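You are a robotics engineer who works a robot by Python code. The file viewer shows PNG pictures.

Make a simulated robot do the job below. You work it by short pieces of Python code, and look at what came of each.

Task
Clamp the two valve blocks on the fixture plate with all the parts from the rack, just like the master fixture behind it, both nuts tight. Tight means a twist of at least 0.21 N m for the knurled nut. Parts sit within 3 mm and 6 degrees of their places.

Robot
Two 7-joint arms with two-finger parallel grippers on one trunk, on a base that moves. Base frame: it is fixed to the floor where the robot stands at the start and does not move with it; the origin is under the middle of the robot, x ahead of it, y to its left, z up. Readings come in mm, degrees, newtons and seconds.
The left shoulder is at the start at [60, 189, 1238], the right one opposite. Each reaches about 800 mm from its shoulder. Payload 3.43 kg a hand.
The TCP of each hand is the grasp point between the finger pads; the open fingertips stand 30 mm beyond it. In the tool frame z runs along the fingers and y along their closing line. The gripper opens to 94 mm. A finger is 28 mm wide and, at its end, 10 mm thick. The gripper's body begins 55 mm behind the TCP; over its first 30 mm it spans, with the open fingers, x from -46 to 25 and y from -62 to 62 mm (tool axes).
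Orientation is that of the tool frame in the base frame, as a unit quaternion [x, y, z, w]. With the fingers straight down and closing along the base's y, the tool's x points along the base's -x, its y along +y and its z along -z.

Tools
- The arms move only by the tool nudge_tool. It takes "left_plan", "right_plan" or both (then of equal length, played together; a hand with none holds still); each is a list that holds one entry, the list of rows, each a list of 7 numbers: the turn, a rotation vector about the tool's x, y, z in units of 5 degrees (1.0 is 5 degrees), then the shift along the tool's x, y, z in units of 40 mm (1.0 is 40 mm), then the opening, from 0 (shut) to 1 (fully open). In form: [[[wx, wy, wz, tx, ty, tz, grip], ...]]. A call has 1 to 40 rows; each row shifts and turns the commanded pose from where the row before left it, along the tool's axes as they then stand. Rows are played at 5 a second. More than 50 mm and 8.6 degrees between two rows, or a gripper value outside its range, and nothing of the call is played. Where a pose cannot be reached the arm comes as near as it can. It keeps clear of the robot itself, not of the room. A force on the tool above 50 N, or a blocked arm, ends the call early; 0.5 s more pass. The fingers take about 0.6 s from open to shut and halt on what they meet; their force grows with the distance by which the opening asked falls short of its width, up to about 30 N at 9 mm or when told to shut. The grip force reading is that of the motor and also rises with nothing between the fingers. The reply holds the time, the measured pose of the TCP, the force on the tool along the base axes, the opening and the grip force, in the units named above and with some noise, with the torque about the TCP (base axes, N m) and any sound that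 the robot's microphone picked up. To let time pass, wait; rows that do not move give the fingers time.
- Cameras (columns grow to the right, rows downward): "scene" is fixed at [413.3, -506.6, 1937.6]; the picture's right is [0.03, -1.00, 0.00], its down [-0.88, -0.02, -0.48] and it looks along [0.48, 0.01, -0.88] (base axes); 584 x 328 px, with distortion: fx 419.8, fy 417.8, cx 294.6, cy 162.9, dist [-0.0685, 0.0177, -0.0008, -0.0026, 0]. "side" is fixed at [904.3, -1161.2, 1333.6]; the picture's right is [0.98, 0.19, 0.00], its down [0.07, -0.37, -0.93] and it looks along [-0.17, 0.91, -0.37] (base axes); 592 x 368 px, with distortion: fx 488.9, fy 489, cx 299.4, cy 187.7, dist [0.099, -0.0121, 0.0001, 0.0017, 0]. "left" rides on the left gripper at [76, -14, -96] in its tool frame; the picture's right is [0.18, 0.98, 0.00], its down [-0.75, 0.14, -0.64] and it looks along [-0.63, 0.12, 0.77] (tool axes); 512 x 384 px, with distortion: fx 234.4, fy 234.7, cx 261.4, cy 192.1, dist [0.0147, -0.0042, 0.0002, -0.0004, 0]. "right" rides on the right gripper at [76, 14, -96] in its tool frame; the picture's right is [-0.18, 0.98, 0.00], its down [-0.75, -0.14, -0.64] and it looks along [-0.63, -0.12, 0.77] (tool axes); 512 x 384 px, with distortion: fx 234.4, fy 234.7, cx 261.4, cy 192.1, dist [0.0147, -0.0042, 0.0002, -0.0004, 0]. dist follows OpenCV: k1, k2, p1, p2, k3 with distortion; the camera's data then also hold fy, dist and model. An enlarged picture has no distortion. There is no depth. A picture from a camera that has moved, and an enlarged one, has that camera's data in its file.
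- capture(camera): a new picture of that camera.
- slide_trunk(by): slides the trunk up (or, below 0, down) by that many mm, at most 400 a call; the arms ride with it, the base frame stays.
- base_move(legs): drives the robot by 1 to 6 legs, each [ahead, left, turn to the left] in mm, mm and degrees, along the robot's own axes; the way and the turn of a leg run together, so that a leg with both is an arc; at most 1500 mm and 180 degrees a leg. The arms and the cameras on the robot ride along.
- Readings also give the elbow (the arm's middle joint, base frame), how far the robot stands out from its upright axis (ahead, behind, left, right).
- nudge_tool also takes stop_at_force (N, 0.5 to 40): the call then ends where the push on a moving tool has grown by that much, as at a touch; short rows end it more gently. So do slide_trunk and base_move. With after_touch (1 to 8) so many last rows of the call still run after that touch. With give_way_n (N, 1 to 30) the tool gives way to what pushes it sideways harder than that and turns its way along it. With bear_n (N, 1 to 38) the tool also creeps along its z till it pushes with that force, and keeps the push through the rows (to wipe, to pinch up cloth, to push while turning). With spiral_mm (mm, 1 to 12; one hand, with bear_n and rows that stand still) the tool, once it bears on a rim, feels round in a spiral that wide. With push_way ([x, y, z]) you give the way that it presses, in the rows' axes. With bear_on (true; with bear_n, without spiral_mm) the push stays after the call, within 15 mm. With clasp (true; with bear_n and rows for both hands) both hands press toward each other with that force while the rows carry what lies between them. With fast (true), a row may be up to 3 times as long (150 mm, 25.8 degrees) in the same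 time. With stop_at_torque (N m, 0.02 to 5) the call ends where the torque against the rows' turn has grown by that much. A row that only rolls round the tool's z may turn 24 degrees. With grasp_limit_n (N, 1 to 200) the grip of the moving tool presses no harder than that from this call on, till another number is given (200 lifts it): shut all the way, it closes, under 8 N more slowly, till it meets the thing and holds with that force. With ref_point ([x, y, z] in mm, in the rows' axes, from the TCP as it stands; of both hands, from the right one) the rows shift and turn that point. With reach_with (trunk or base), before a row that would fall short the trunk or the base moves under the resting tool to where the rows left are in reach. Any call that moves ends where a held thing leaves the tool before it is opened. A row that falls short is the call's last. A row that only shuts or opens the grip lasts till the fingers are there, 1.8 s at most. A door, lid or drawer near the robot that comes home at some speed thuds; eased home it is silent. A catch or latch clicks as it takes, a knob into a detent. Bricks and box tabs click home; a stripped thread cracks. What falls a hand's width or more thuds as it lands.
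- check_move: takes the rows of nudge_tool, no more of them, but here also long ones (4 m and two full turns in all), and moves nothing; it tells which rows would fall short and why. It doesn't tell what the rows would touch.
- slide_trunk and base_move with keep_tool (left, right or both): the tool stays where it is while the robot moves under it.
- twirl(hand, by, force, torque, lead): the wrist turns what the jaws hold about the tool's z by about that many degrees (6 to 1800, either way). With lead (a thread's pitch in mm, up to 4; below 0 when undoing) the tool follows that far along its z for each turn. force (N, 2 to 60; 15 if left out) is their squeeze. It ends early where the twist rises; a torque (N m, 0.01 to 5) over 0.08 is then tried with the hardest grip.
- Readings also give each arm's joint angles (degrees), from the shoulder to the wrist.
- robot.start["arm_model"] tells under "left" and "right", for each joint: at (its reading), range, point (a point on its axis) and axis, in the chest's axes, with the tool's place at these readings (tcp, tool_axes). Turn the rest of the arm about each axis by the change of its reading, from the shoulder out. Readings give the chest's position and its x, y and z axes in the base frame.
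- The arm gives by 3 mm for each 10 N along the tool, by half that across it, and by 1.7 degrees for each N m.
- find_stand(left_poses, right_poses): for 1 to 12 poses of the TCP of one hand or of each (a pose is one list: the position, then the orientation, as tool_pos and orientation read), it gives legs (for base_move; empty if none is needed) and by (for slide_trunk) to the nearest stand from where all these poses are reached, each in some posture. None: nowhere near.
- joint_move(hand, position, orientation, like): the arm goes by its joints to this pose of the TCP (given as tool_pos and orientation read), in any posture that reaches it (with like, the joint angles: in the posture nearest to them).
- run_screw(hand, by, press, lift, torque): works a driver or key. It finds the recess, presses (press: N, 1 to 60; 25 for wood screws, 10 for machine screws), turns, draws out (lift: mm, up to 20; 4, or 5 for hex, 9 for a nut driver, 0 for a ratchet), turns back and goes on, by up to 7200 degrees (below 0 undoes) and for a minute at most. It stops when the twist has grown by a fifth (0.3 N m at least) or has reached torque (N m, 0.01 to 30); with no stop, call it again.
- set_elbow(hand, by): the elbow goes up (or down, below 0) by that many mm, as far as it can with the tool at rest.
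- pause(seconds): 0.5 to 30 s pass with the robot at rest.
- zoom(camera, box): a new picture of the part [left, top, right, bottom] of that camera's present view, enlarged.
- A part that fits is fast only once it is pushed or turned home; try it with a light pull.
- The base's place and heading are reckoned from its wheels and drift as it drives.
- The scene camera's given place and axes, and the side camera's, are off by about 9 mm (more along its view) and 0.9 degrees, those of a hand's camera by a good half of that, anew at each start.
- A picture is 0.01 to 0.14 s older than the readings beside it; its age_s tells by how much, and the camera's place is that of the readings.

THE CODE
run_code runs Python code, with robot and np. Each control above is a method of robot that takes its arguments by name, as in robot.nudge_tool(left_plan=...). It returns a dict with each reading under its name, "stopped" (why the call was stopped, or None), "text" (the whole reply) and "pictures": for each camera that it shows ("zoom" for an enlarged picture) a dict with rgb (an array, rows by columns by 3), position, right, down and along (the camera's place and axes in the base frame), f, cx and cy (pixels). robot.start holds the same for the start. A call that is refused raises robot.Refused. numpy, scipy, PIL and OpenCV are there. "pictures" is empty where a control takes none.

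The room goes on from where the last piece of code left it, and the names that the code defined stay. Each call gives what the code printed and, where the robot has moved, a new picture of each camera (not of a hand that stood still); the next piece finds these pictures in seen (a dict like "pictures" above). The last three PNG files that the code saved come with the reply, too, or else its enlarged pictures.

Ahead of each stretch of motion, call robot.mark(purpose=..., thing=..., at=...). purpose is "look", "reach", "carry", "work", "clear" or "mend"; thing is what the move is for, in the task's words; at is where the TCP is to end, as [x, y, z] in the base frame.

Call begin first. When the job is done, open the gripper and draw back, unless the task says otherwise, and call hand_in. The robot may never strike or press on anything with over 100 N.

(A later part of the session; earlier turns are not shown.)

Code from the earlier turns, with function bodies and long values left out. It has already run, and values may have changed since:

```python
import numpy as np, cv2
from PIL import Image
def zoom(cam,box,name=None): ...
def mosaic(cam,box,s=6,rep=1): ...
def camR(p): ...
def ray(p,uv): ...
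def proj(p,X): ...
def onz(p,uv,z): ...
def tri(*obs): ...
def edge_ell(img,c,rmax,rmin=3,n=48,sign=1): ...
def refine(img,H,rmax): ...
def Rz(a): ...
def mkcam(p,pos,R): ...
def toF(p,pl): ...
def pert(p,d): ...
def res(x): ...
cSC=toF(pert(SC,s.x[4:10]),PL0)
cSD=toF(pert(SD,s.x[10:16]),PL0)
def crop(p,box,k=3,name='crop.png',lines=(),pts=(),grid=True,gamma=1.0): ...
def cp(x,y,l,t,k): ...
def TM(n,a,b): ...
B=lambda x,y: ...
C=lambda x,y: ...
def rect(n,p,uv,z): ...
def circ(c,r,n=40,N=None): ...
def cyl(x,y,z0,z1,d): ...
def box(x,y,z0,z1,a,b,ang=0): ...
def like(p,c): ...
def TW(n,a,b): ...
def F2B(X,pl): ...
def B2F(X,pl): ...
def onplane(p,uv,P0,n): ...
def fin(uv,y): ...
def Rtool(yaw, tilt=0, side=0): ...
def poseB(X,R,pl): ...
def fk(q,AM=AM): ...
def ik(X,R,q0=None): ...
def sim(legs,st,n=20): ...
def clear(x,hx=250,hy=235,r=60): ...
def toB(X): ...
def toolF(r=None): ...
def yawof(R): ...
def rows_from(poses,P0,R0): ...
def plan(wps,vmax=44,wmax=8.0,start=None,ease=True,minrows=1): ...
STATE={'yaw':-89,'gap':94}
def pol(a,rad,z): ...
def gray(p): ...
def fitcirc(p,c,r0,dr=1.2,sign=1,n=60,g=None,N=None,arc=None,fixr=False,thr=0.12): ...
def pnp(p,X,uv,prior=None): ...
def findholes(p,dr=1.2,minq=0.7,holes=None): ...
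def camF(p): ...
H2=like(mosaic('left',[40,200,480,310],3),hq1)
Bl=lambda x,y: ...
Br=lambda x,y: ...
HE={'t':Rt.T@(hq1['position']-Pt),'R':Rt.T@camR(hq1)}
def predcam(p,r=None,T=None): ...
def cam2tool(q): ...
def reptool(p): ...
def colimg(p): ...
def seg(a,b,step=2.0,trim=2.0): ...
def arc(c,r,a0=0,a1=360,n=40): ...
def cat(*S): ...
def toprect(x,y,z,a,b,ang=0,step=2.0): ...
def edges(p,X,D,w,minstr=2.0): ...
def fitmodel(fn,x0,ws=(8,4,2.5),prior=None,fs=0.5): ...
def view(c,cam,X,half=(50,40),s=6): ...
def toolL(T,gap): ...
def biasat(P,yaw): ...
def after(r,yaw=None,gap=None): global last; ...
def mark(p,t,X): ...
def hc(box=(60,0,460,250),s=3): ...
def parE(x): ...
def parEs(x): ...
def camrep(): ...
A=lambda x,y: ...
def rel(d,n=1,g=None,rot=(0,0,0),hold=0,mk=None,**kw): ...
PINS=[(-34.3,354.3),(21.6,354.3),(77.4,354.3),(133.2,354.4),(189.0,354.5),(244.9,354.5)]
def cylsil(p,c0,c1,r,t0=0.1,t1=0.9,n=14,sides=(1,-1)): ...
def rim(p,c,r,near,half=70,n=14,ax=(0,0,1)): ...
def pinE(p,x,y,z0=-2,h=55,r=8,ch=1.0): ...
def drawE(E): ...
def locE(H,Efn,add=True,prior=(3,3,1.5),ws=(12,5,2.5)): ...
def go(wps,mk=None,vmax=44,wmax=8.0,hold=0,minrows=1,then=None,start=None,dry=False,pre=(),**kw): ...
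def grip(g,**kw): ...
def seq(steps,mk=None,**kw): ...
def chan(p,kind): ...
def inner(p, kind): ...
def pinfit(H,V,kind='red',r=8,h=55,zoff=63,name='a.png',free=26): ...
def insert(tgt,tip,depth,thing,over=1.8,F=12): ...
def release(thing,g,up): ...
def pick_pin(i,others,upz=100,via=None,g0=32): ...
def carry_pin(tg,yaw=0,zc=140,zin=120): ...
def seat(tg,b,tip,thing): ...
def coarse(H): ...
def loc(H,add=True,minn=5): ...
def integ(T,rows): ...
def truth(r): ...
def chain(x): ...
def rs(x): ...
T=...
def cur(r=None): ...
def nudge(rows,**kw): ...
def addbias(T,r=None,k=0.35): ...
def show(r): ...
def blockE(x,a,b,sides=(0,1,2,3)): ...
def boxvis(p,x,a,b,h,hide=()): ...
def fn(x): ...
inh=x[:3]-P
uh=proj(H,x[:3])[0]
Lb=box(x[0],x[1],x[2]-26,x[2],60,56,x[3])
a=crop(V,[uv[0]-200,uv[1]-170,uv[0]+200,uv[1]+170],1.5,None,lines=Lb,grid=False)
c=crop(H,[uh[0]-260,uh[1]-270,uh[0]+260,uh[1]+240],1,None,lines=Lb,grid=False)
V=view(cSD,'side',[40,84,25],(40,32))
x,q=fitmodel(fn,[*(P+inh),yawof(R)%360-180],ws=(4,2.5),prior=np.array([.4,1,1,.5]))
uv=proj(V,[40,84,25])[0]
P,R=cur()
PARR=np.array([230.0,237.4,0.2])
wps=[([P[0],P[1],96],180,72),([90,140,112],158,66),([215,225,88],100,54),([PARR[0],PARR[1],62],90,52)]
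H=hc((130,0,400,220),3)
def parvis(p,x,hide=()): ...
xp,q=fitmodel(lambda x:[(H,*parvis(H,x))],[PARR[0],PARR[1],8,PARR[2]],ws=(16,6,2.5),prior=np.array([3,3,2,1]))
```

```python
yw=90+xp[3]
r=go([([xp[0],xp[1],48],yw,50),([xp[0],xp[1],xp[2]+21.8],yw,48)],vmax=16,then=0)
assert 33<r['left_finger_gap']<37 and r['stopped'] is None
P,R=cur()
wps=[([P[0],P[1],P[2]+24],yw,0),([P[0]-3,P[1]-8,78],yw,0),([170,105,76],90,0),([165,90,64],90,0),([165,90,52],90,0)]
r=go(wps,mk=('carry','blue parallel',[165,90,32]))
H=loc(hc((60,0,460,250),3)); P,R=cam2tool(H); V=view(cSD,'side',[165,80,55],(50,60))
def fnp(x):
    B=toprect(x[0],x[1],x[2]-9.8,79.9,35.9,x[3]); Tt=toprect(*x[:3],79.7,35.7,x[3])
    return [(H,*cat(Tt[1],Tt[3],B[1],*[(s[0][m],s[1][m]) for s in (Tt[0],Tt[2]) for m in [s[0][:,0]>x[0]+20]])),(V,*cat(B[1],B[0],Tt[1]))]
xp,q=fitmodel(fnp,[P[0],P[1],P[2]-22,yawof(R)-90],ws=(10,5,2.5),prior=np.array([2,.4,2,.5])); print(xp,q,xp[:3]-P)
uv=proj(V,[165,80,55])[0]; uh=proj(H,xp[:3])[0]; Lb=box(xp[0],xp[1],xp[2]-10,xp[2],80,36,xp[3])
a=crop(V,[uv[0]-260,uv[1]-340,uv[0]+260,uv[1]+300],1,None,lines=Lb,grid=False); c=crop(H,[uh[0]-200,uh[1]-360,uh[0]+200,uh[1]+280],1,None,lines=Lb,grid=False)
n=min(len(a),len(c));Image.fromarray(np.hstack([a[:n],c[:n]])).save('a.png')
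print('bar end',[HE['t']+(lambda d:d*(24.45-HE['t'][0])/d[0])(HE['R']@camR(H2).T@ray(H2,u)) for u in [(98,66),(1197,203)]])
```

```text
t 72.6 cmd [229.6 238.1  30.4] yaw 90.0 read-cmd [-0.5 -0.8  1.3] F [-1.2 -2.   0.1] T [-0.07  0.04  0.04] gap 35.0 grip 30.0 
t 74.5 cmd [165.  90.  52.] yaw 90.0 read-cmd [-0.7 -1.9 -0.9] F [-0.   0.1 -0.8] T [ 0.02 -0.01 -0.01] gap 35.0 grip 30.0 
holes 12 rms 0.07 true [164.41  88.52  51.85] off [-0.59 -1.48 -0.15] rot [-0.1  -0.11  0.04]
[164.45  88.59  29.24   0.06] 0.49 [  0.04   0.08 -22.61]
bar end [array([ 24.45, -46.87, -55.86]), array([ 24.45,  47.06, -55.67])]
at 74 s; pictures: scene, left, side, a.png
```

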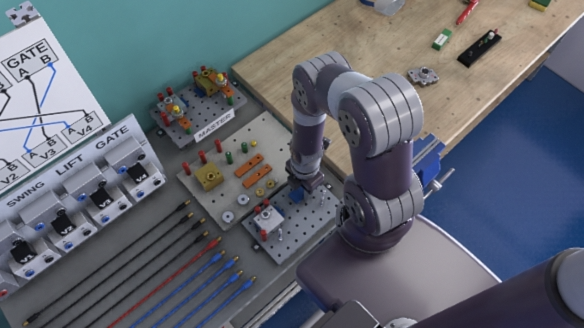

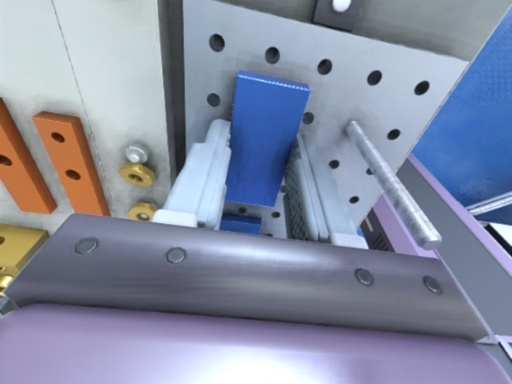

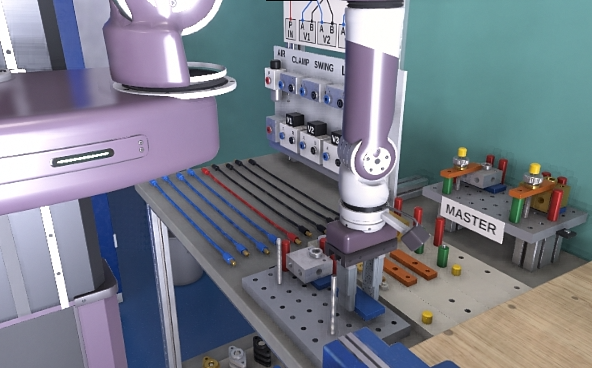

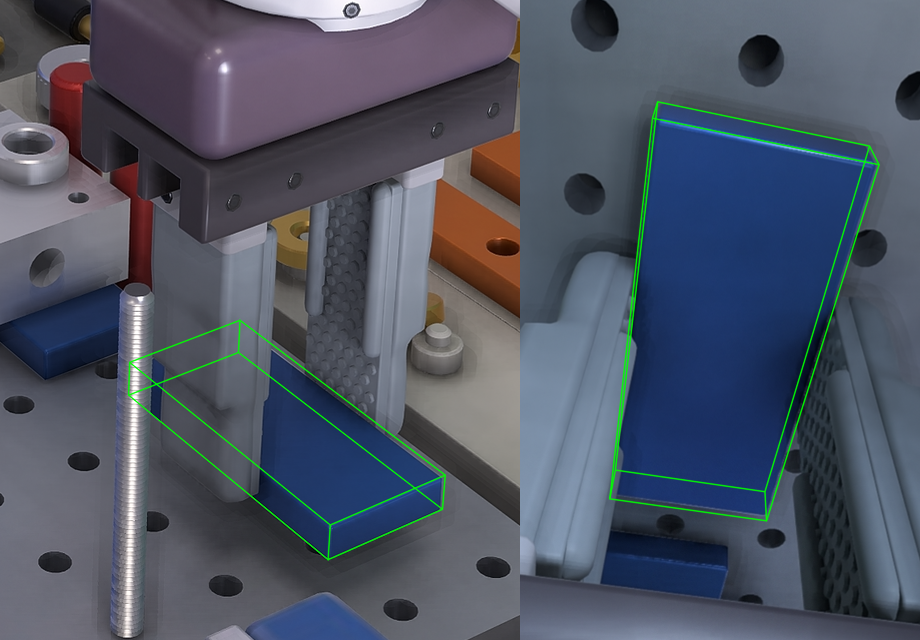

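```python
r=insert((165,90),np.array([xp[0],xp[1],xp[2]-24]),xp[2]-10,'blue parallel')
H=loc(hc((60,0,460,250),3)); V=view(cSD,'side',[165,90,10],(45,28)); uv=proj(V,[165,90,10])[0]
crop(V,[uv[0]-220,uv[1]-150,uv[0]+220,uv[1]+150],1.5,'a.png',lines=box(165,90,0,10,80,36,0),grid=False)
```

```text
t 76.4 cmd [165.3  90.9  30.9] yaw 90.0 read-cmd [-0.2 -0.3  2.5] F [-1.3 -1.8  1.8] T [-0.06  0.03  0.02] gap 35.0 grip 30.1 
holes 12 rms 0.08 true [165.21  90.29  33.39] off [-0.13 -0.6   2.48] rot [-0.08 -0.02  0.01]
at 76 s; pictures: scene, left, side, a.png
```

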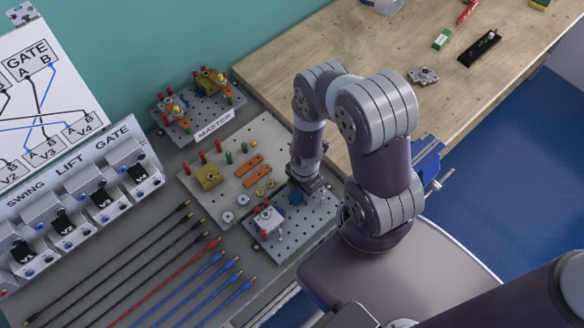

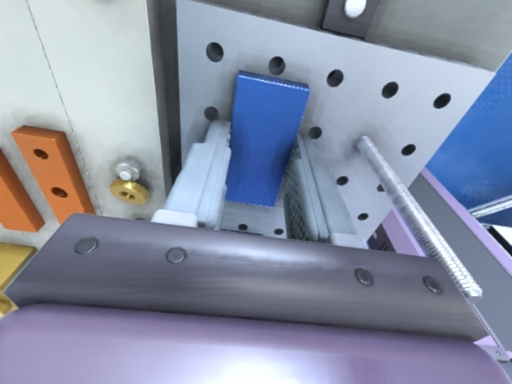

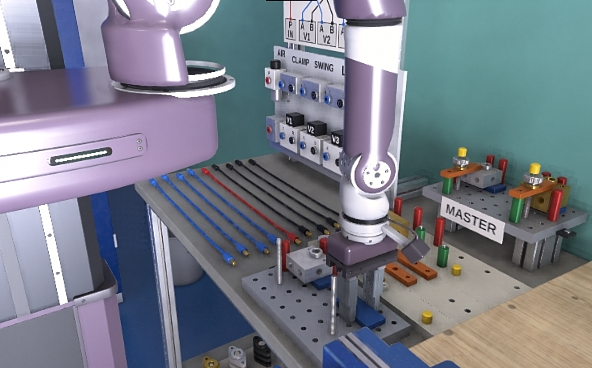

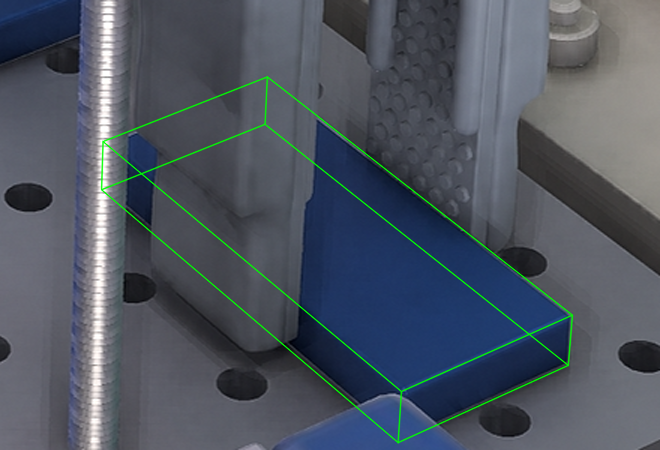

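```python
TW('gate rod',(375,355),(975,278)); TW('gate cyl',(362,345),(980,247))
T('V4 top front right',(105,742),(862,179)) ; T('V4 top back right',(80,640),(942,160))
print(onplane(cSD,(862,179),[0,345,0],np.array([0,1,0])),onplane(cSD,(942,160),[0,396,0],np.array([0,1,0])),onplane(cSD,(945,337),[0,396,0],np.array([0,1,0])))
def pick_pin(i,others,upz=100,g0=32,yaw=0):
    x,y=PINS[i]; P,R=cur(); yw=STATE['yaw']
    mid=(np.array([x,y-25])+P[:2])/2
    wps=[([P[0],P[1],upz],yw,g0),([mid[0],mid[1],120],yaw+(yw-yaw)*0.45,34),([x-(x-P[0])*0.07,y-22,114],yaw,34),([x,y,95],yaw,34)]
    go(wps,mk=('reach','red locating pin',[x,y,59]))
    H=hc((130,50,400,220),4)
    H=locE(H,lambda p:cat(*[pinE(p,*PINS[k]) for k in [i]+others]),ws=(20,8,2.5))
    T=cam2tool(H); assert np.linalg.norm(T[0][:2]-[x,y])<6
    r=go([([x,y,80],yaw,32),([x,y,59.5],yaw,30)],vmax=18,start=T,then=0)
    assert 13<r['left_finger_gap']<16 and r['stopped'] is None
def locE(H,Efn,add=True,prior=(3,3,2),ws=(12,5,2.5)):
    def fn(x):
        p=pert(H,np.r_[x,0,0,0]); return [(p,*Efn(p))]
    x,q=fitmodel(fn,[0,0,0],ws=ws,prior=np.array(prior,float)); p=pert(H,np.r_[x,0,0,0]); T=cam2tool(p)
    print('edge fit off',x,'q',q,'true',T[0]); crop(p,[0,0,2000,2000],0.6,'b.png',lines=drawE(Efn(p)),grid=False)
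    assert q>0.55
    if add: addbias(T)
    return p
release('blue parallel',46,40)
pick_pin(2,[1],upz=70,g0=46)
H,V=carry_pin((150,120)); b,ax,tip=pinfit(H,V)
```

```text
gate rod [-92.7  367.63 223.85] 0.1
gate cyl [-97.07 372.07 246.41] 2.2
Traceback (most recent call last):
  File "code55", line 3, in <module>
    T('V4 top front right',(105,742),(862,179)) ; T('V4 top back right',(80,640),(942,160))
    ~^^^^^^^^^^^^^^^^^^^^^^^^^^^^^^^^^^^^^^^^^^
TypeError: 'tuple' object is not callable
at 76 s; pictures: none, as the robot has not moved
```

```python
print(tri((cSC,(80,640)),(cSD,(942,160))),onplane(cSD,(942,160),[0,396,0],np.array([0,1,0])),onplane(cSD,(945,337),[0,396,0],np.array([0,1,0])))
def pick_pin(i,others,upz=100,g0=32,yaw=0):
    x,y=PINS[i]; P,R=cur(); yw=STATE['yaw']
    mid=(np.array([x,y-25])+P[:2])/2
    wps=[([P[0],P[1],upz],yw,g0),([mid[0],mid[1],120],yaw+(yw-yaw)*0.45,34),([x-(x-P[0])*0.07,y-22,114],yaw,34),([x,y,95],yaw,34)]
    go(wps,mk=('reach','red locating pin',[x,y,59]))
    H=hc((130,50,400,220),4)
    H=locE(H,lambda p:cat(*[pinE(p,*PINS[k]) for k in [i]+others]),ws=(20,8,2.5))
    T=cam2tool(H); assert np.linalg.norm(T[0][:2]-[x,y])<6
    r=go([([x,y,80],yaw,32),([x,y,59.5],yaw,30)],vmax=18,start=T,then=0)
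    assert 13<r['left_finger_gap']<16 and r['stopped'] is None
def locE(H,Efn,add=True,prior=(3,3,2),ws=(12,5,2.5)):
    def fn(x):
        p=pert(H,np.r_[x,0,0,0]); return [(p,*Efn(p))]
    x,q=fitmodel(fn,[0,0,0],ws=ws,prior=np.array(prior,float)); p=pert(H,np.r_[x,0,0,0]); T=cam2tool(p)
    print('edge fit off',x,'q',q,'true',T[0])
    if q<=0.55: crop(p,[0,0,2000,2000],0.8,'b.png',lines=drawE(Efn(p)),grid=False)
    assert q>0.55
    if add: addbias(T)
    return p
release('blue parallel',46,40)
pick_pin(2,[1],upz=70,g0=46)
H,V=carry_pin((150,120)); b,ax,tip=pinfit(H,V)
```

```text
(array([-102.95,  386.4 ,  110.06]), np.float64(0.724198777044865)) [-112.14  396.    105.9 ] [-103.68  396.     39.67]
t 77.3 cmd [165.3  90.9  30.9] yaw 90.0 read-cmd [-0.9  0.8  1.1] F [0.1 0.8 0.3] T [ 0.03  0.01 -0.02] gap 46.4 grip 0.2 
t 80.8 cmd [ 77.4 354.3  95. ] yaw -0.0 read-cmd [ 0.1  1.  -0.3] F [ 0.8  0.9 -0.9] T [0.01 0.03 0.02] gap 34.4 grip 0.0 
edge fit off [-0.46 -1.19  1.35] q 0.62 true [ 76.94 353.11  96.35]
t 82.5 cmd [ 77.7 355.1  58.6] yaw -0.0 read-cmd [0.4 1.4 0.7] F [ 1.4 -0.4  0.6] T [0.04 0.01 0.01] gap 14.6 grip 29.6 
t 85.1 cmd [150. 120.  82.] yaw -0.0 read-cmd [ 1.1  2.7 -0.2] F [ 0.3  0.6 -0.1] T [ 0.04  0.01 -0.04] gap 14.6 grip 30.4 
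holes 11 rms 0.08 true [151.78 122.84  82.29] off [1.78 2.84 0.29] rot [-0.15  0.11  0.02]
pin shoulder [151.66 121.97  20.44] lean [ 0.13 -0.03] tip [151.63 121.98   6.44] in tool [ 0.7  -0.01 61.85] q 0.67
at 85 s; pictures: scene, left, side, a.png
```

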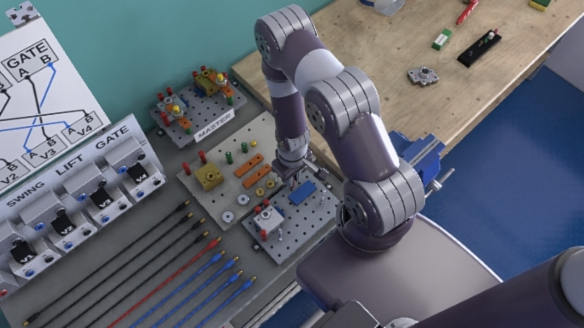

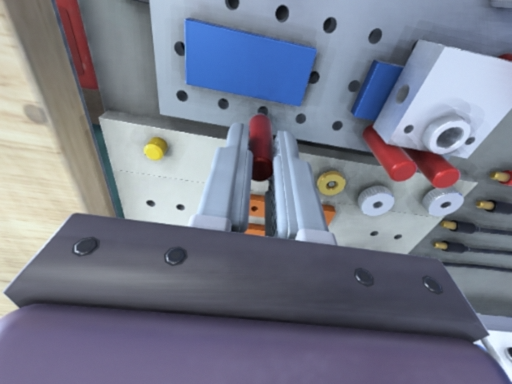

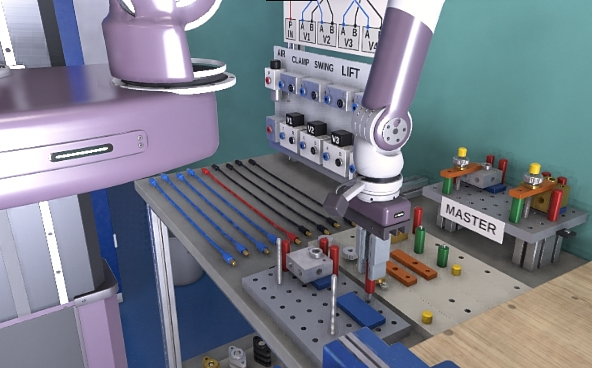

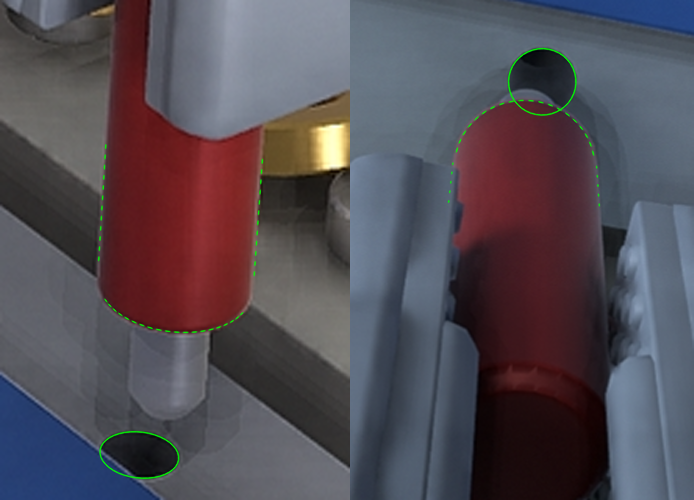

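```python
def seat(tg,b,tip,thing,Hh):
    z0=cam2tool(Hh)[0][2]; r=insert(tg,tip,b[2],thing); Hn=loc(hc((100,0,420,240),3),add=False); s=z0-cam2tool(Hn)[0][2]; print('sank %.1f of %.1f'%(s,b[2]))
    return s>b[2]-0.9
assert seat((150,120),b,tip,'red locating pin',H)
release('red locating pin',32,35)
pick_pin(1,[0])
H,V=carry_pin((180,120),yaw=80,zc=140,zin=132); b,ax,tip=pinfit(H,V)
```

```text
t 87.0 cmd [149.  119.   59.9] yaw 0.0 read-cmd [0.6 1.1 1.9] F [2.4 3.4 0.6] T [ 0.2 -0.1  0. ] gap 14.6 grip 30.1 
holes 10 rms 0.08 true [149.7  120.23  61.77] off [0.71 1.22 1.91] rot [ 0.29 -0.04 -0.01]
sank 20.5 of 20.4
t 88.0 cmd [149.  119.   59.9] yaw 0.0 read-cmd [0.4 0.5 1.5] F [ 1.1 -0.8  0. ] T [0.02 0.01 0.02] gap 31.5 grip 0.0 
t 91.0 cmd [ 21.6 354.3  95. ] yaw -0.0 read-cmd [ 0.1 -1.1  0.6] F [ 0.1  0.4 -0.1] T [-0.02  0.04  0.04] gap 33.6 grip 0.0 
edge fit off [-0.11 -2.11  0.32] q 0.77 true [ 21.49 352.19  95.32]
t 92.5 cmd [ 21.7 355.7  59.3] yaw -0.0 read-cmd [-0.9 -0.7  0.5] F [ 0.1 -0.3  0.4] T [ 0.01 -0.02 -0.04] gap 14.6 grip 29.4 
t 95.6 cmd [180. 120.  82.] yaw 80.0 read-cmd [0.7 2.8 0.2] F [-0.2  0.2 -0.3] T [ 0.01  0.03 -0.02] gap 14.6 grip 30.3 
holes 15 rms 0.06 true [180.91 121.61  82.52] off [0.91 1.61 0.52] rot [-0.03 -0.25  0.21]
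pin shoulder [181.43 121.51  20.33] lean [-0.35 -0.92] tip [181.52 121.74   6.33] in tool [ 0.26  0.02 62.19] q 0.72
at 96 s; pictures: scene, left, side, a.png
```

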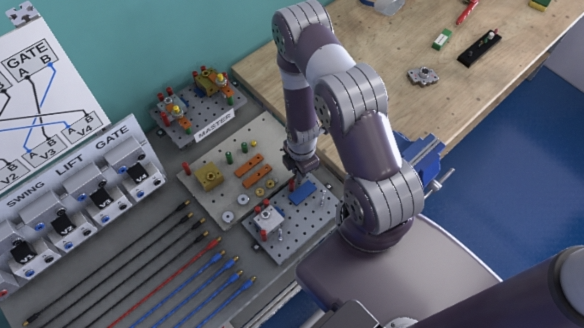

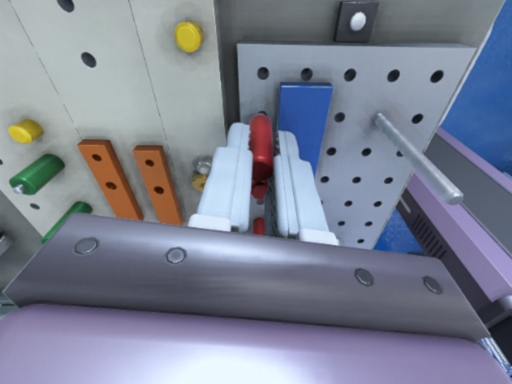

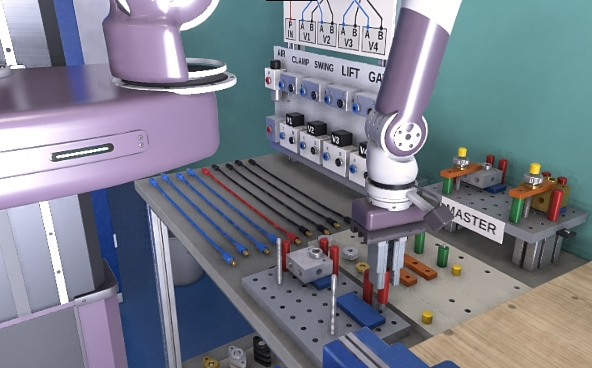

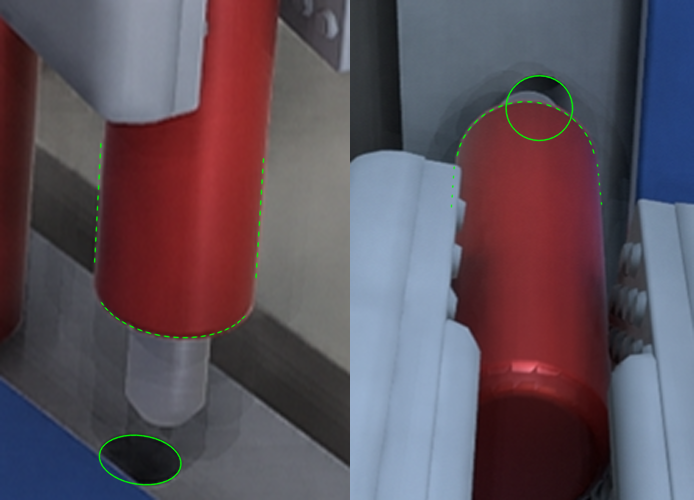

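```python
assert seat((180,120),b,tip,'red locating pin',H)
release('red locating pin',32,35)
pick_pin(0,[])
H,V=carry_pin((210,60),yaw=0,zc=146,zin=138); b,ax,tip=pinfit(H,V)
```

```text
t 97.6 cmd [178.8 118.8  60.1] yaw 80.1 read-cmd [1.8 1.1 1.9] F [0.1 1.3 3.8] T [ 0.07  0.03 -0.02] gap 14.6 grip 30.0 
holes 12 rms 0.05 true [179.43 119.51  62.14] off [0.63 0.69 2.09] rot [ 0.22 -0.19  0.05]
sank 20.4 of 20.3
t 99.2 cmd [178.8 118.8  60.1] yaw 80.1 read-cmd [1.3 1.  2.2] F [ 0.2 -0.8 -1. ] T [ 0.02 -0.01 -0.01] gap 31.5 grip 0.0 
t 103.3 cmd [-34.3 354.3  95. ] yaw -0.0 read-cmd [-1.5  1.6 -0.1] F [-0.6 -0.   0. ] T [-0.02 -0.05  0.  ] gap 33.4 grip 0.1 
edge fit off [-1.37 -1.42  0.91] q 0.71 true [-35.67 352.88  95.91]
t 105.2 cmd [-33.4 355.2  58.9] yaw -0.0 read-cmd [-0.8  0.7  1.3] F [-1.1 -0.4  0.2] T [-0.01  0.08  0.  ] gap 14.5 grip 29.6 
t 109.4 cmd [210.  60.  82.] yaw -0.0 read-cmd [0.6 1.4 1.1] F [-0.2  1.1 -0.8] T [0.   0.   0.03] gap 14.4 grip 29.6 
holes 13 rms 0.08 true [210.98  61.69  83.79] off [0.98 1.69 1.79] rot [-0.28  0.21  0.13]
pin shoulder [210.66  61.12  21.55] lean [ 0.23 -0.06] tip [210.61  61.14   7.55] in tool [ 0.26  0.09 62.24] q 0.7
at 109 s; pictures: scene, left, side, a.png
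```

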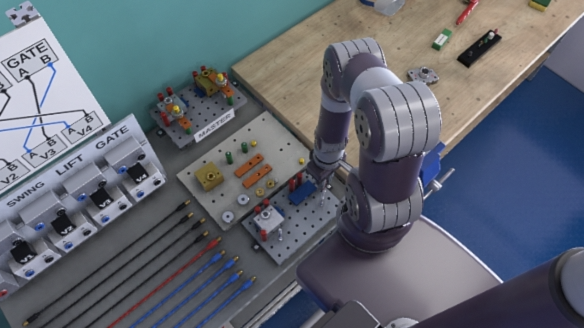

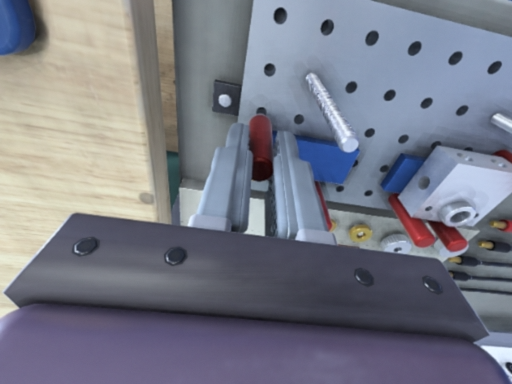

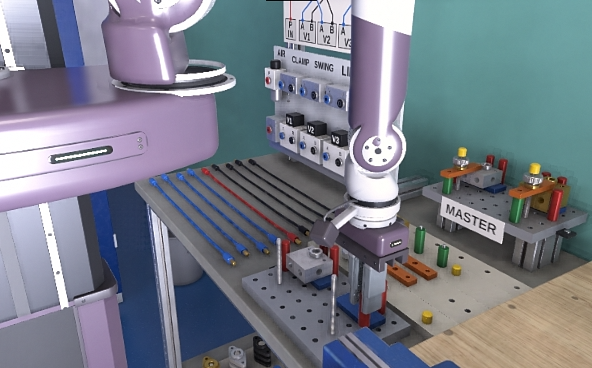

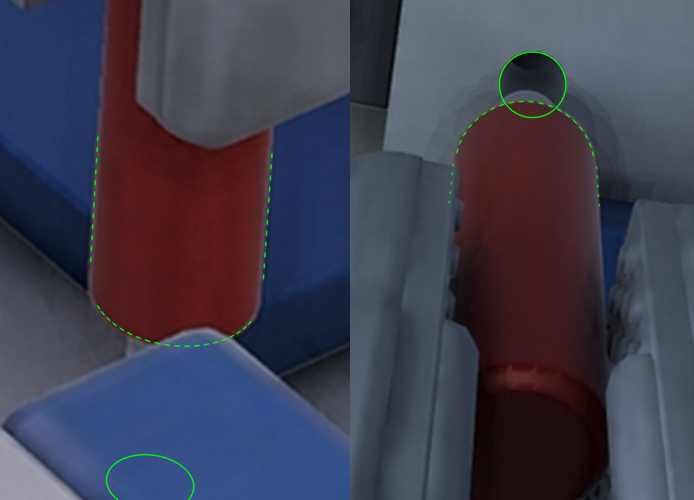

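```python
assert seat((210,60),b,tip,'red locating pin',H)
release('red locating pin',32,35)
P,R=cur()
BR=np.array([-1.0,296.8,-3.5]); gp=BR[:2]+(Rz(BR[2])@[0,-5,0])[:2]
wps=[([P[0],P[1]+1,100],0,34),([150,150,118],-1,56),([15,275,108],-3,76),([*gp,86],BR[2],76)]
go(wps,mk=('reach','brass valve block',[*gp,43]))
H=hc((100,0,420,240),3)
x,q=fitmodel(lambda x:[(H,*boxvis(H,x,60,56,38))],[BR[0],BR[1],36,BR[2]],ws=(14,6,2.5),prior=np.array([3,3,2,2])); print(x,q)
crop(H,[0,0,2000,2000],0.8,'a.png',lines=drawE(boxvis(H,x,60,56,38)),grid=False)
```

```text
t 110.7 cmd [209.7  59.5  76.6] yaw 0.0 read-cmd [-0.3  0.1  0.1] F [ 0.1  0.1 -0.8] T [ 0.01  0.01 -0.02] gap 14.4 grip 30.5 | stopped in row 4 (left hand): the force on the tool changed by as much as was asked; the commanded pose now li
holes 12 rms 0.07 true [210.06  59.48  76.16] off [ 0.33  0.03 -0.43] rot [-0.09  0.19  0.07]
sank 7.6 of 21.5
Traceback (most recent call last):
  File "code59", line 2, in <module>
    assert seat((210,60),b,tip,'red locating pin',H)
           ~~~~^^^^^^^^^^^^^^^^^^^^^^^^^^^^^^^^^^^^^
AssertionError
at 111 s; pictures: scene, left, side, 495_zoom.png, 496_zoom.png, 497_zoom.png
```

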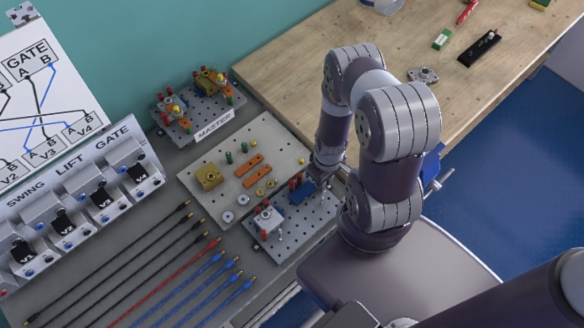

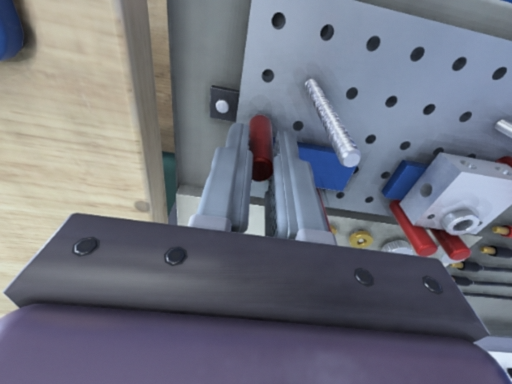

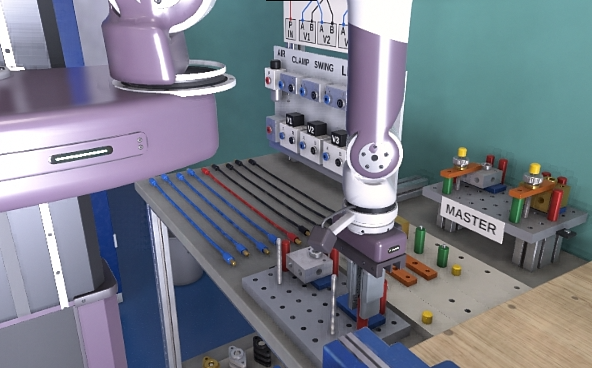

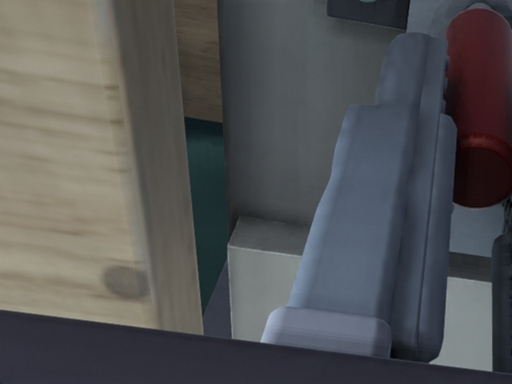

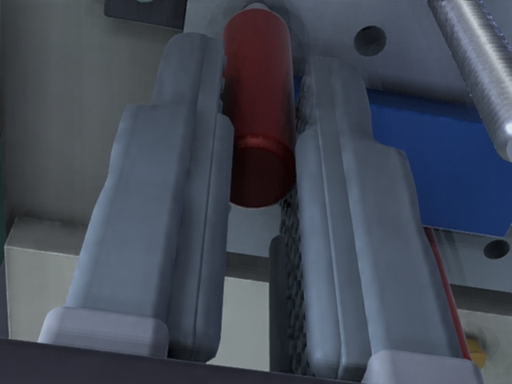

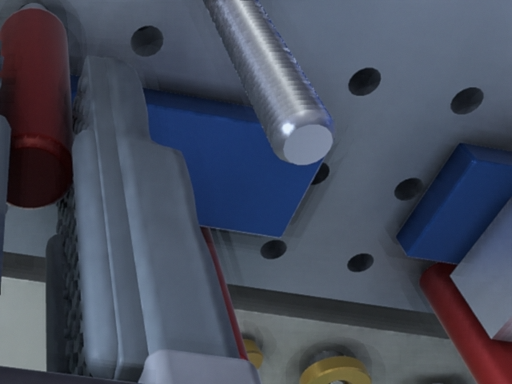

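```python
H=loc(hc((100,0,420,240),4),add=False); V=view(cSD,'side',[210,60,30],(30,30)); b,ax,tip=pinfit(H,V,zoff=62.2)
```

```text
holes 12 rms 0.09 true [210.08  59.51  76.12] off [ 0.35  0.06 -0.48] rot [-0.12  0.2   0.07]
pin shoulder [209.7   59.41  12.86] lean [0.18 0.32] tip [209.66  59.34  -1.14] in tool [-0.15  0.09 63.25] q 0.53
at 111 s; pictures: a.png
```

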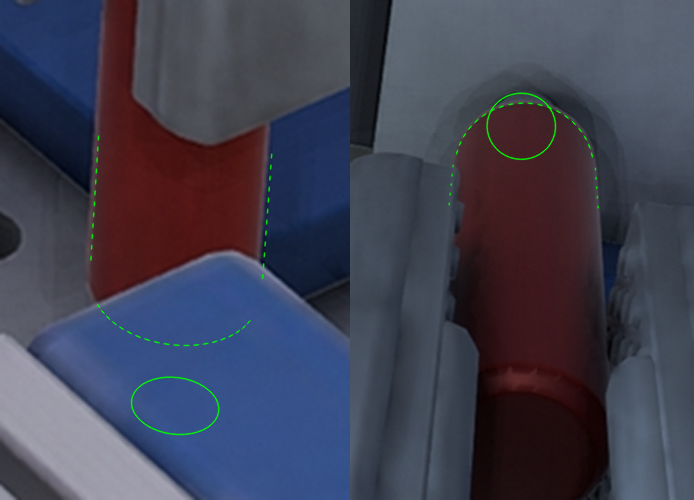

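```python
z0=cam2tool(H)[0][2]
r=seq([([0.3,1.0,0.6],1,0),([0,0,0],1,0),([0,0,-16.5],5,0),([0,0,0],2,0)],mk=('mend','red locating pin'),stop_at_force=12)
Hn=loc(hc((100,0,420,240),3),add=False); print(cam2tool(Hn)[0])
assert cam2tool(Hn)[0][2]<63
release('red locating pin',32,35)
P,R=cur()
BR=np.array([-1.0,296.8,-3.5]); gp=BR[:2]+(Rz(BR[2])@[0,-5,0])[:2]
wps=[([P[0],P[1]+1,100],0,34),([150,150,118],-1,56),([15,275,108],-3,76),([*gp,86],BR[2],76)]
go(wps,mk=('reach','brass valve block',[*gp,43]))
H=hc((100,0,420,240),3)
x,q=fitmodel(lambda x:[(H,*boxvis(H,x,60,56,38))],[BR[0],BR[1],36,BR[2]],ws=(14,6,2.5),prior=np.array([3,3,2,2])); print(x,q)
crop(H,[0,0,2000,2000],0.8,'a.png',lines=drawE(boxvis(H,x,60,56,38)),grid=False)
```

```text
t 112.7 cmd [210.   60.5  60.7] yaw 0.0 read-cmd [1.4 0.2 2.2] F [-1.4  2.2  8.1] T [0.03 0.06 0.01] gap 14.4 grip 30.4 
holes 11 rms 0.06 true [210.23  60.13  62.26] off [ 0.19 -0.32  1.57] rot [0.07 0.13 0.07]
[210.23  60.13  62.26]
t 114.3 cmd [210.   60.5  60.7] yaw 0.0 read-cmd [-0.5  0.1  1. ] F [-0.   0.3  0.6] T [0.01 0.04 0.  ] gap 31.3 grip 0.0 
t 116.8 cmd [ -1.3 291.8  86. ] yaw -3.5 read-cmd [-0.7 -1.5 -0.4] F [-0.3  0.6  0.5] T [ 0.04 -0.01  0.  ] gap 75.6 grip 0.1 
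[ -1.23 299.5   35.33  -3.52] 0.96
at 117 s; pictures: scene, left, side, a.png
```

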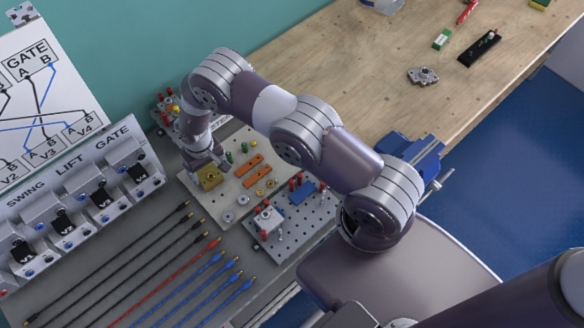

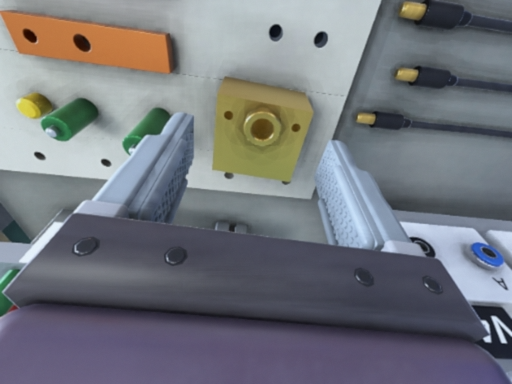

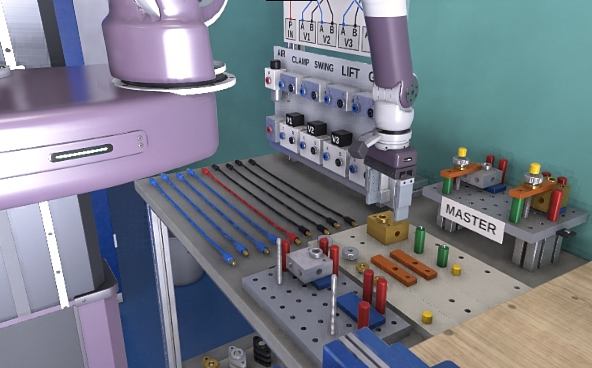

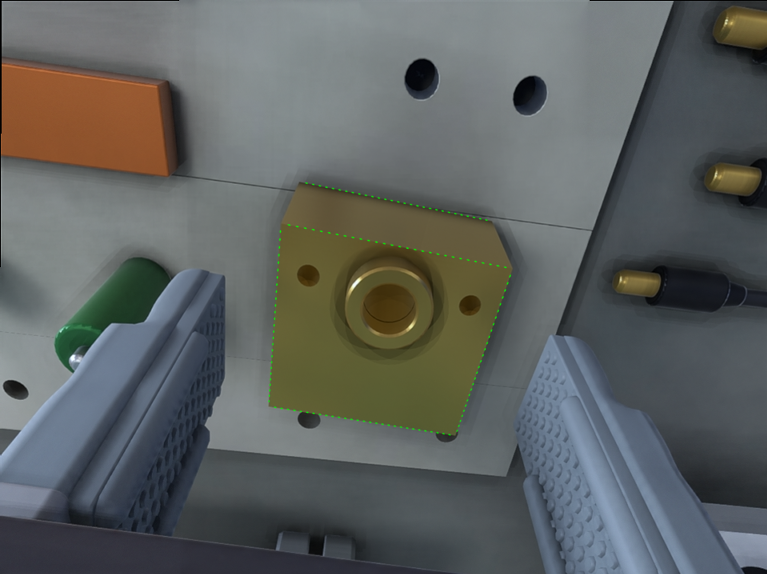

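```python
gp=x[:2]+(Rz(x[3])@[0,-5,0])[:2]
r=go([([*gp,66],x[3],74),([*gp,x[2]+7.5],x[3],72)],vmax=18,then=0)
assert 57<r['left_finger_gap']<61 and r['stopped'] is None
P,R=cur()
wps=[([P[0],P[1],75],x[3],0),([12,268,118],-25,0),([150,115,126],-160,0),([169.5,86.5,110],-180,0)]
rows,Q=plan(wps,start=cur()); ck=robot.check_move(left_plan=[rows])['text']; print(len(rows),ck)
assert 'every row' in ck
r=go(wps,mk=('carry','brass valve block',[172,89,55]))
H=loc(hc((60,0,460,250),3)); P,R=cam2tool(H); V=view(cSD,'side',[170,84,80],(48,42))
def fnb(x): return [(H,*boxvis(H,x,60,56,38,(1,3))),(V,*cat(toprect(x[0],x[1],x[2]-38,60,56,x[3])[0],toprect(x[0],x[1],x[2]-38,60,56,x[3])[1],toprect(*x[:3],60,56,x[3])[0]))]
x,q=fitmodel(fnb,[P[0],P[1]-5,P[2]-8,yawof(R)%360-180],ws=(10,5,2.5),prior=np.array([.4,3,3,.5])); print(x,q,x[:3]-P)
def both(X,Lb,hv=(230,230),hh=(280,250),k=1.2,name='a.png'):
    uv=proj(V,X)[0]; uh=proj(H,X)[0]
    a=crop(V,[uv[0]-hv[0],uv[1]-hv[1],uv[0]+hv[0],uv[1]+hv[1]],k,None,lines=Lb,grid=False); c=crop(H,[uh[0]-hh[0],uh[1]-hh[1],uh[0]+hh[0],uh[1]+hh[1]],k*hv[1]/hh[1],None,lines=Lb,grid=False)
    n=max(len(a),len(c)); pad=lambda m:np.pad(m,((0,n-len(m)),(0,0),(0,0))); Image.fromarray(np.hstack([pad(a),pad(c)])).save(name)
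both(x[:3]-[0,0,15],box(x[0],x[1],x[2]-38,x[2],60,56,x[3]))
```

```text
t 119.1 cmd [ -1.5 294.5  42.8] yaw -3.5 read-cmd [-1.2 -1.3  1. ] F [-1.8  0.3  0.5] T [-0.25  0.05 -0.03] gap 59.7 grip 30.1 
24 every row is in reach
t 124.4 cmd [169.5  86.5 110. ] yaw 180.0 read-cmd [-1.1 -1.3 -0.4] F [  0.9  -1.  -10.9] T [ 0.03 -0.01 -0.03] gap 59.7 grip 29.9 
holes 8 rms 0.07 true [169.81  85.94 109.04] off [ 0.31 -0.56 -0.96] rot [ 0.36 -0.06 -0.02]
[169.54  83.04 101.13  -0.06] 0.81 [-0.27 -2.9  -7.9 ]
at 124 s; pictures: scene, left, side, a.png
```

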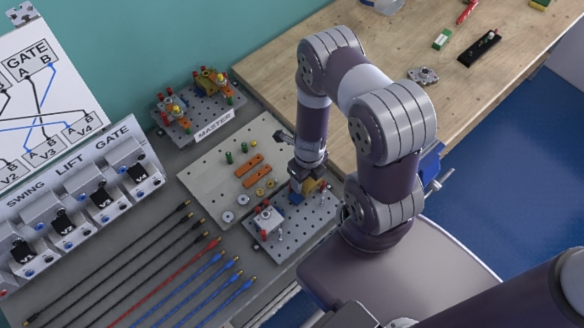

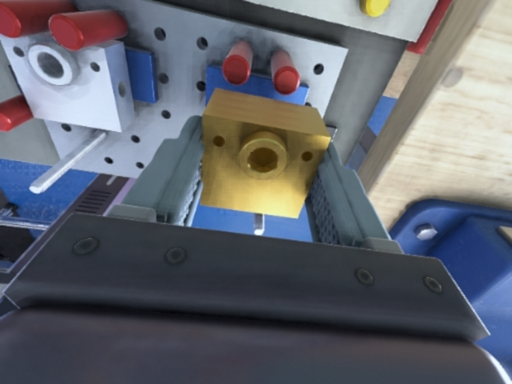

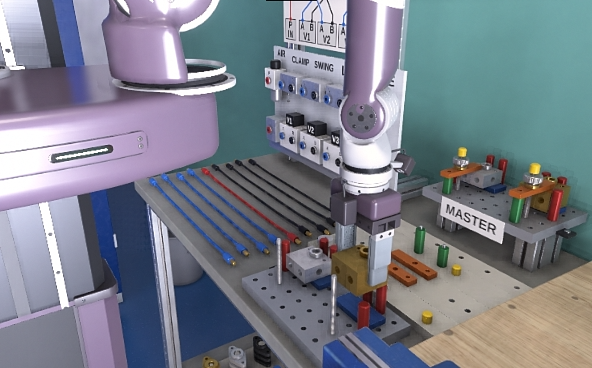

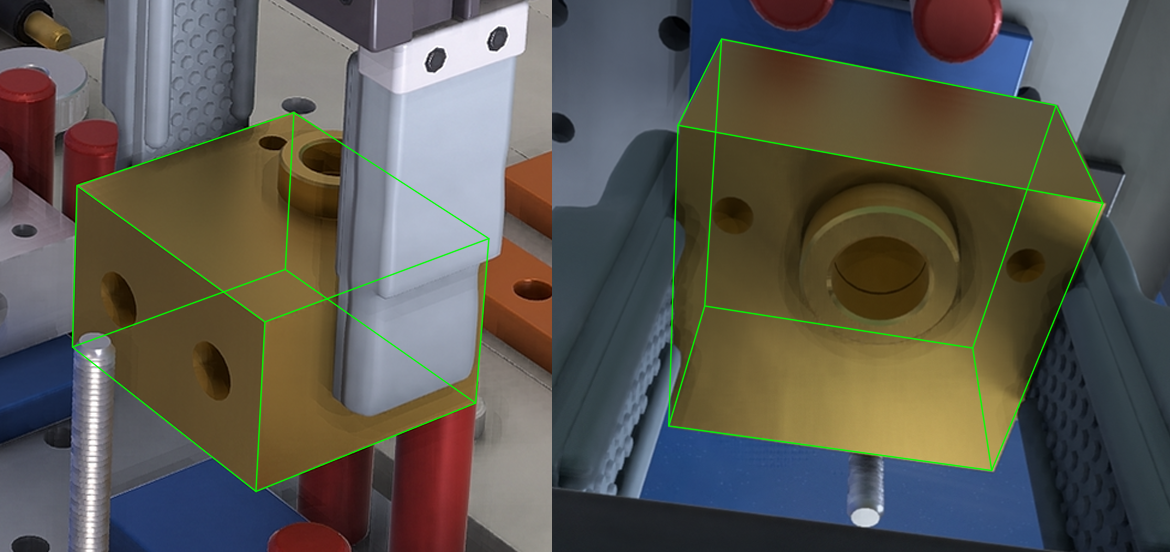

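```python
inh=x[:3]-P
r=seq([([170-x[0],82.2-x[1],-5],1,0),([0,0,-32],2,0),([0,0,-14],2,0)],mk=('carry','brass valve block',[172,87,56]))
assert r['stopped'] is None
H=loc(hc((60,0,460,250),3)); P,R=cam2tool(H); V=view(cSD,'side',[170,84,30],(48,42))
def fnb2(x): return [(H,*boxvis(H,x,60,56,38,(1,3))),(V,*cat(toprect(*x[:3],60,56,x[3])[3],toprect(*x[:3],60,56,x[3])[0]))]
x,q=fitmodel(fnb2,[*(P+inh),yawof(R)%360-180],ws=(4,2.5),prior=np.array([.4,.6,.6,.3])); print(x,q,x[:3]-P)
assert np.linalg.norm(x[:3]-P-inh)<1 and 10.3<x[2]-38<14
r=seq([([171.9-x[0],84.0-x[1],-(x[2]-48)+1.0],1,0),([0,0,-3.2],1,0),([0,0,0],2,0)],mk=('carry','brass valve block',[172,87,56]))
H=loc(hc((60,0,460,250),3),add=False); P,R=cam2tool(H); V=view(cSD,'side',[170,84,30],(48,42))
x,q=fitmodel(fnb2,[*(P+inh),yawof(R)%360-180],ws=(4,2.5),prior=np.array([.4,.6,.6,.3])); print(x,q,x[:3]-P)
both([172,84,35],box(172,84,10,48,60,56,0),k=1)
```

```text
t 126.0 cmd [170.   85.7  59. ] yaw 180.0 read-cmd [-1.5 -0.2 -0.2] F [-0.   0.8 -9.7] T [0.03 0.   0.  ] gap 59.7 grip 30.0 
holes 11 rms 0.10 true [169.89  85.4   58.65] off [-0.08 -0.26 -0.35] rot [0.35 0.19 0.04]
[169.59  82.72  51.14   0.1 ] 0.71 [-0.29 -2.68 -7.51]
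t 126.9 cmd [172.3  86.9  53.7] yaw 180.0 read-cmd [-0.  -0.6  1.7] F [-1.6  0.5 -1.6] T [ 0.02 -0.08 -0.02] gap 59.7 grip 29.9 
holes 11 rms 0.09 true [172.56  85.82  55.44] off [ 0.29 -1.12  1.78] rot [ 0.43 -0.02  0.04]
[172.38  83.13  47.87   0.02] 0.76 [-0.18 -2.69 -7.57]
at 127 s; pictures: scene, left, side, a.png
```

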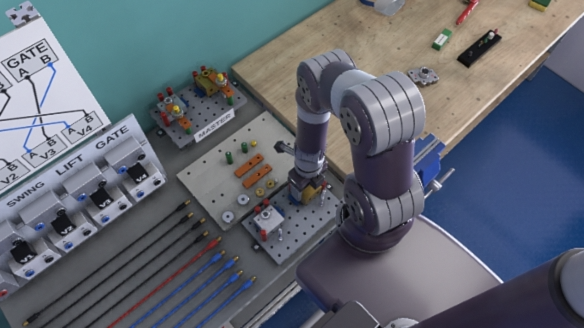

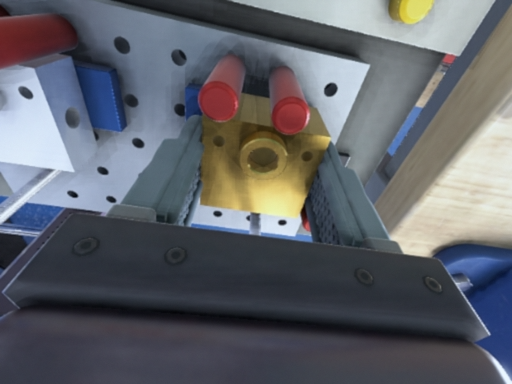

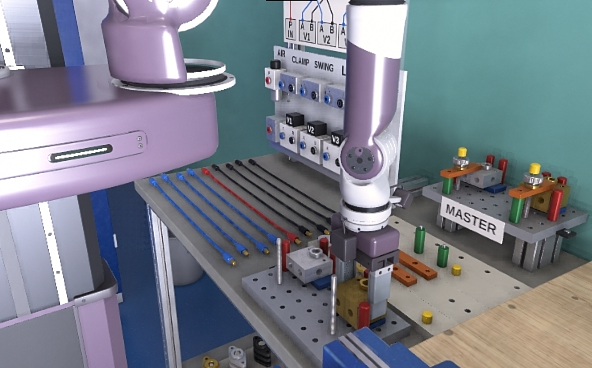

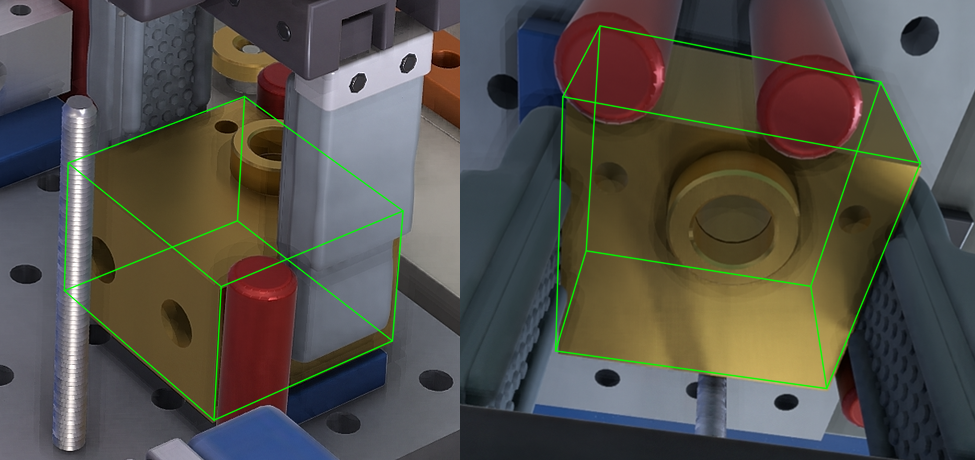

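```python
r=seq([([-0.2,1.4,0],1,0),([0,0,0],2,0)],mk=('carry','brass valve block',[172,86.7,55.5]))
H=loc(hc((60,0,460,250),3),add=False); print('block',cam2tool(H)[0]+[-0.18,-2.69,-7.57])
release('brass valve block',70,45)
P,R=cur()
GR={'short':(133.0,304.9,36),'tall':(77.2,304.8,48)}
def grE(p,x,y,h): return pinE(p,x,y,-2,h,9,0.8)
gx,gy,gh=GR['short']
wps=[([P[0],P[1],98],-180,70),([160,150,116],-130,56),([136,285,104],-12,36),([gx,gy,82],0,36)]
rows,Q=plan(wps,start=cur()); ck=robot.check_move(left_plan=[rows])['text']; print(len(rows),ck); assert 'every row' in ck
go(wps,mk=('reach','short green support',[gx,gy,42]))
H=hc((170,30,400,220),4)
H=locE(H,lambda p:cat(grE(p,*GR['short']),grE(p,*GR['tall'])),ws=(20,8,2.5))
crop(H,[0,0,2000,2000],0.7,'a.png',lines=drawE(cat(grE(H,*GR['short']),grE(H,*GR['tall']))),grid=False)
```

```text
t 127.6 cmd [172.1  88.3  53.7] yaw 180.0 read-cmd [ 0.1 -1.9  1.7] F [ 1.4 -2.  -0.2] T [-0.03 -0.14  0.  ] gap 59.7 grip 30.0 
holes 11 rms 0.08 true [172.52  85.91  55.42] off [ 0.45 -2.42  1.76] rot [ 0.32 -0.05  0.02]
block [172.34  83.22  47.85]
t 129.1 cmd [172.1  88.3  53.7] yaw 180.0 read-cmd [ 0.3 -1.9  2.6] F [-0.5 -0.5 -0.4] T [ 0.01 -0.03 -0.01] gap 69.9 grip 0.1 
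25 every row is in reach
t 134.6 cmd [133.  304.9  82. ] yaw -0.0 read-cmd [-0.1  0.5  0.6] F [-0.4  0.4 -0.2] T [0.01 0.01 0.02] gap 36.3 grip 0.0 
edge fit off [-0.27  0.2   0.9 ] q 0.78 true [132.73 305.1   82.9 ]
at 135 s; pictures: scene, left, side, a.png
```

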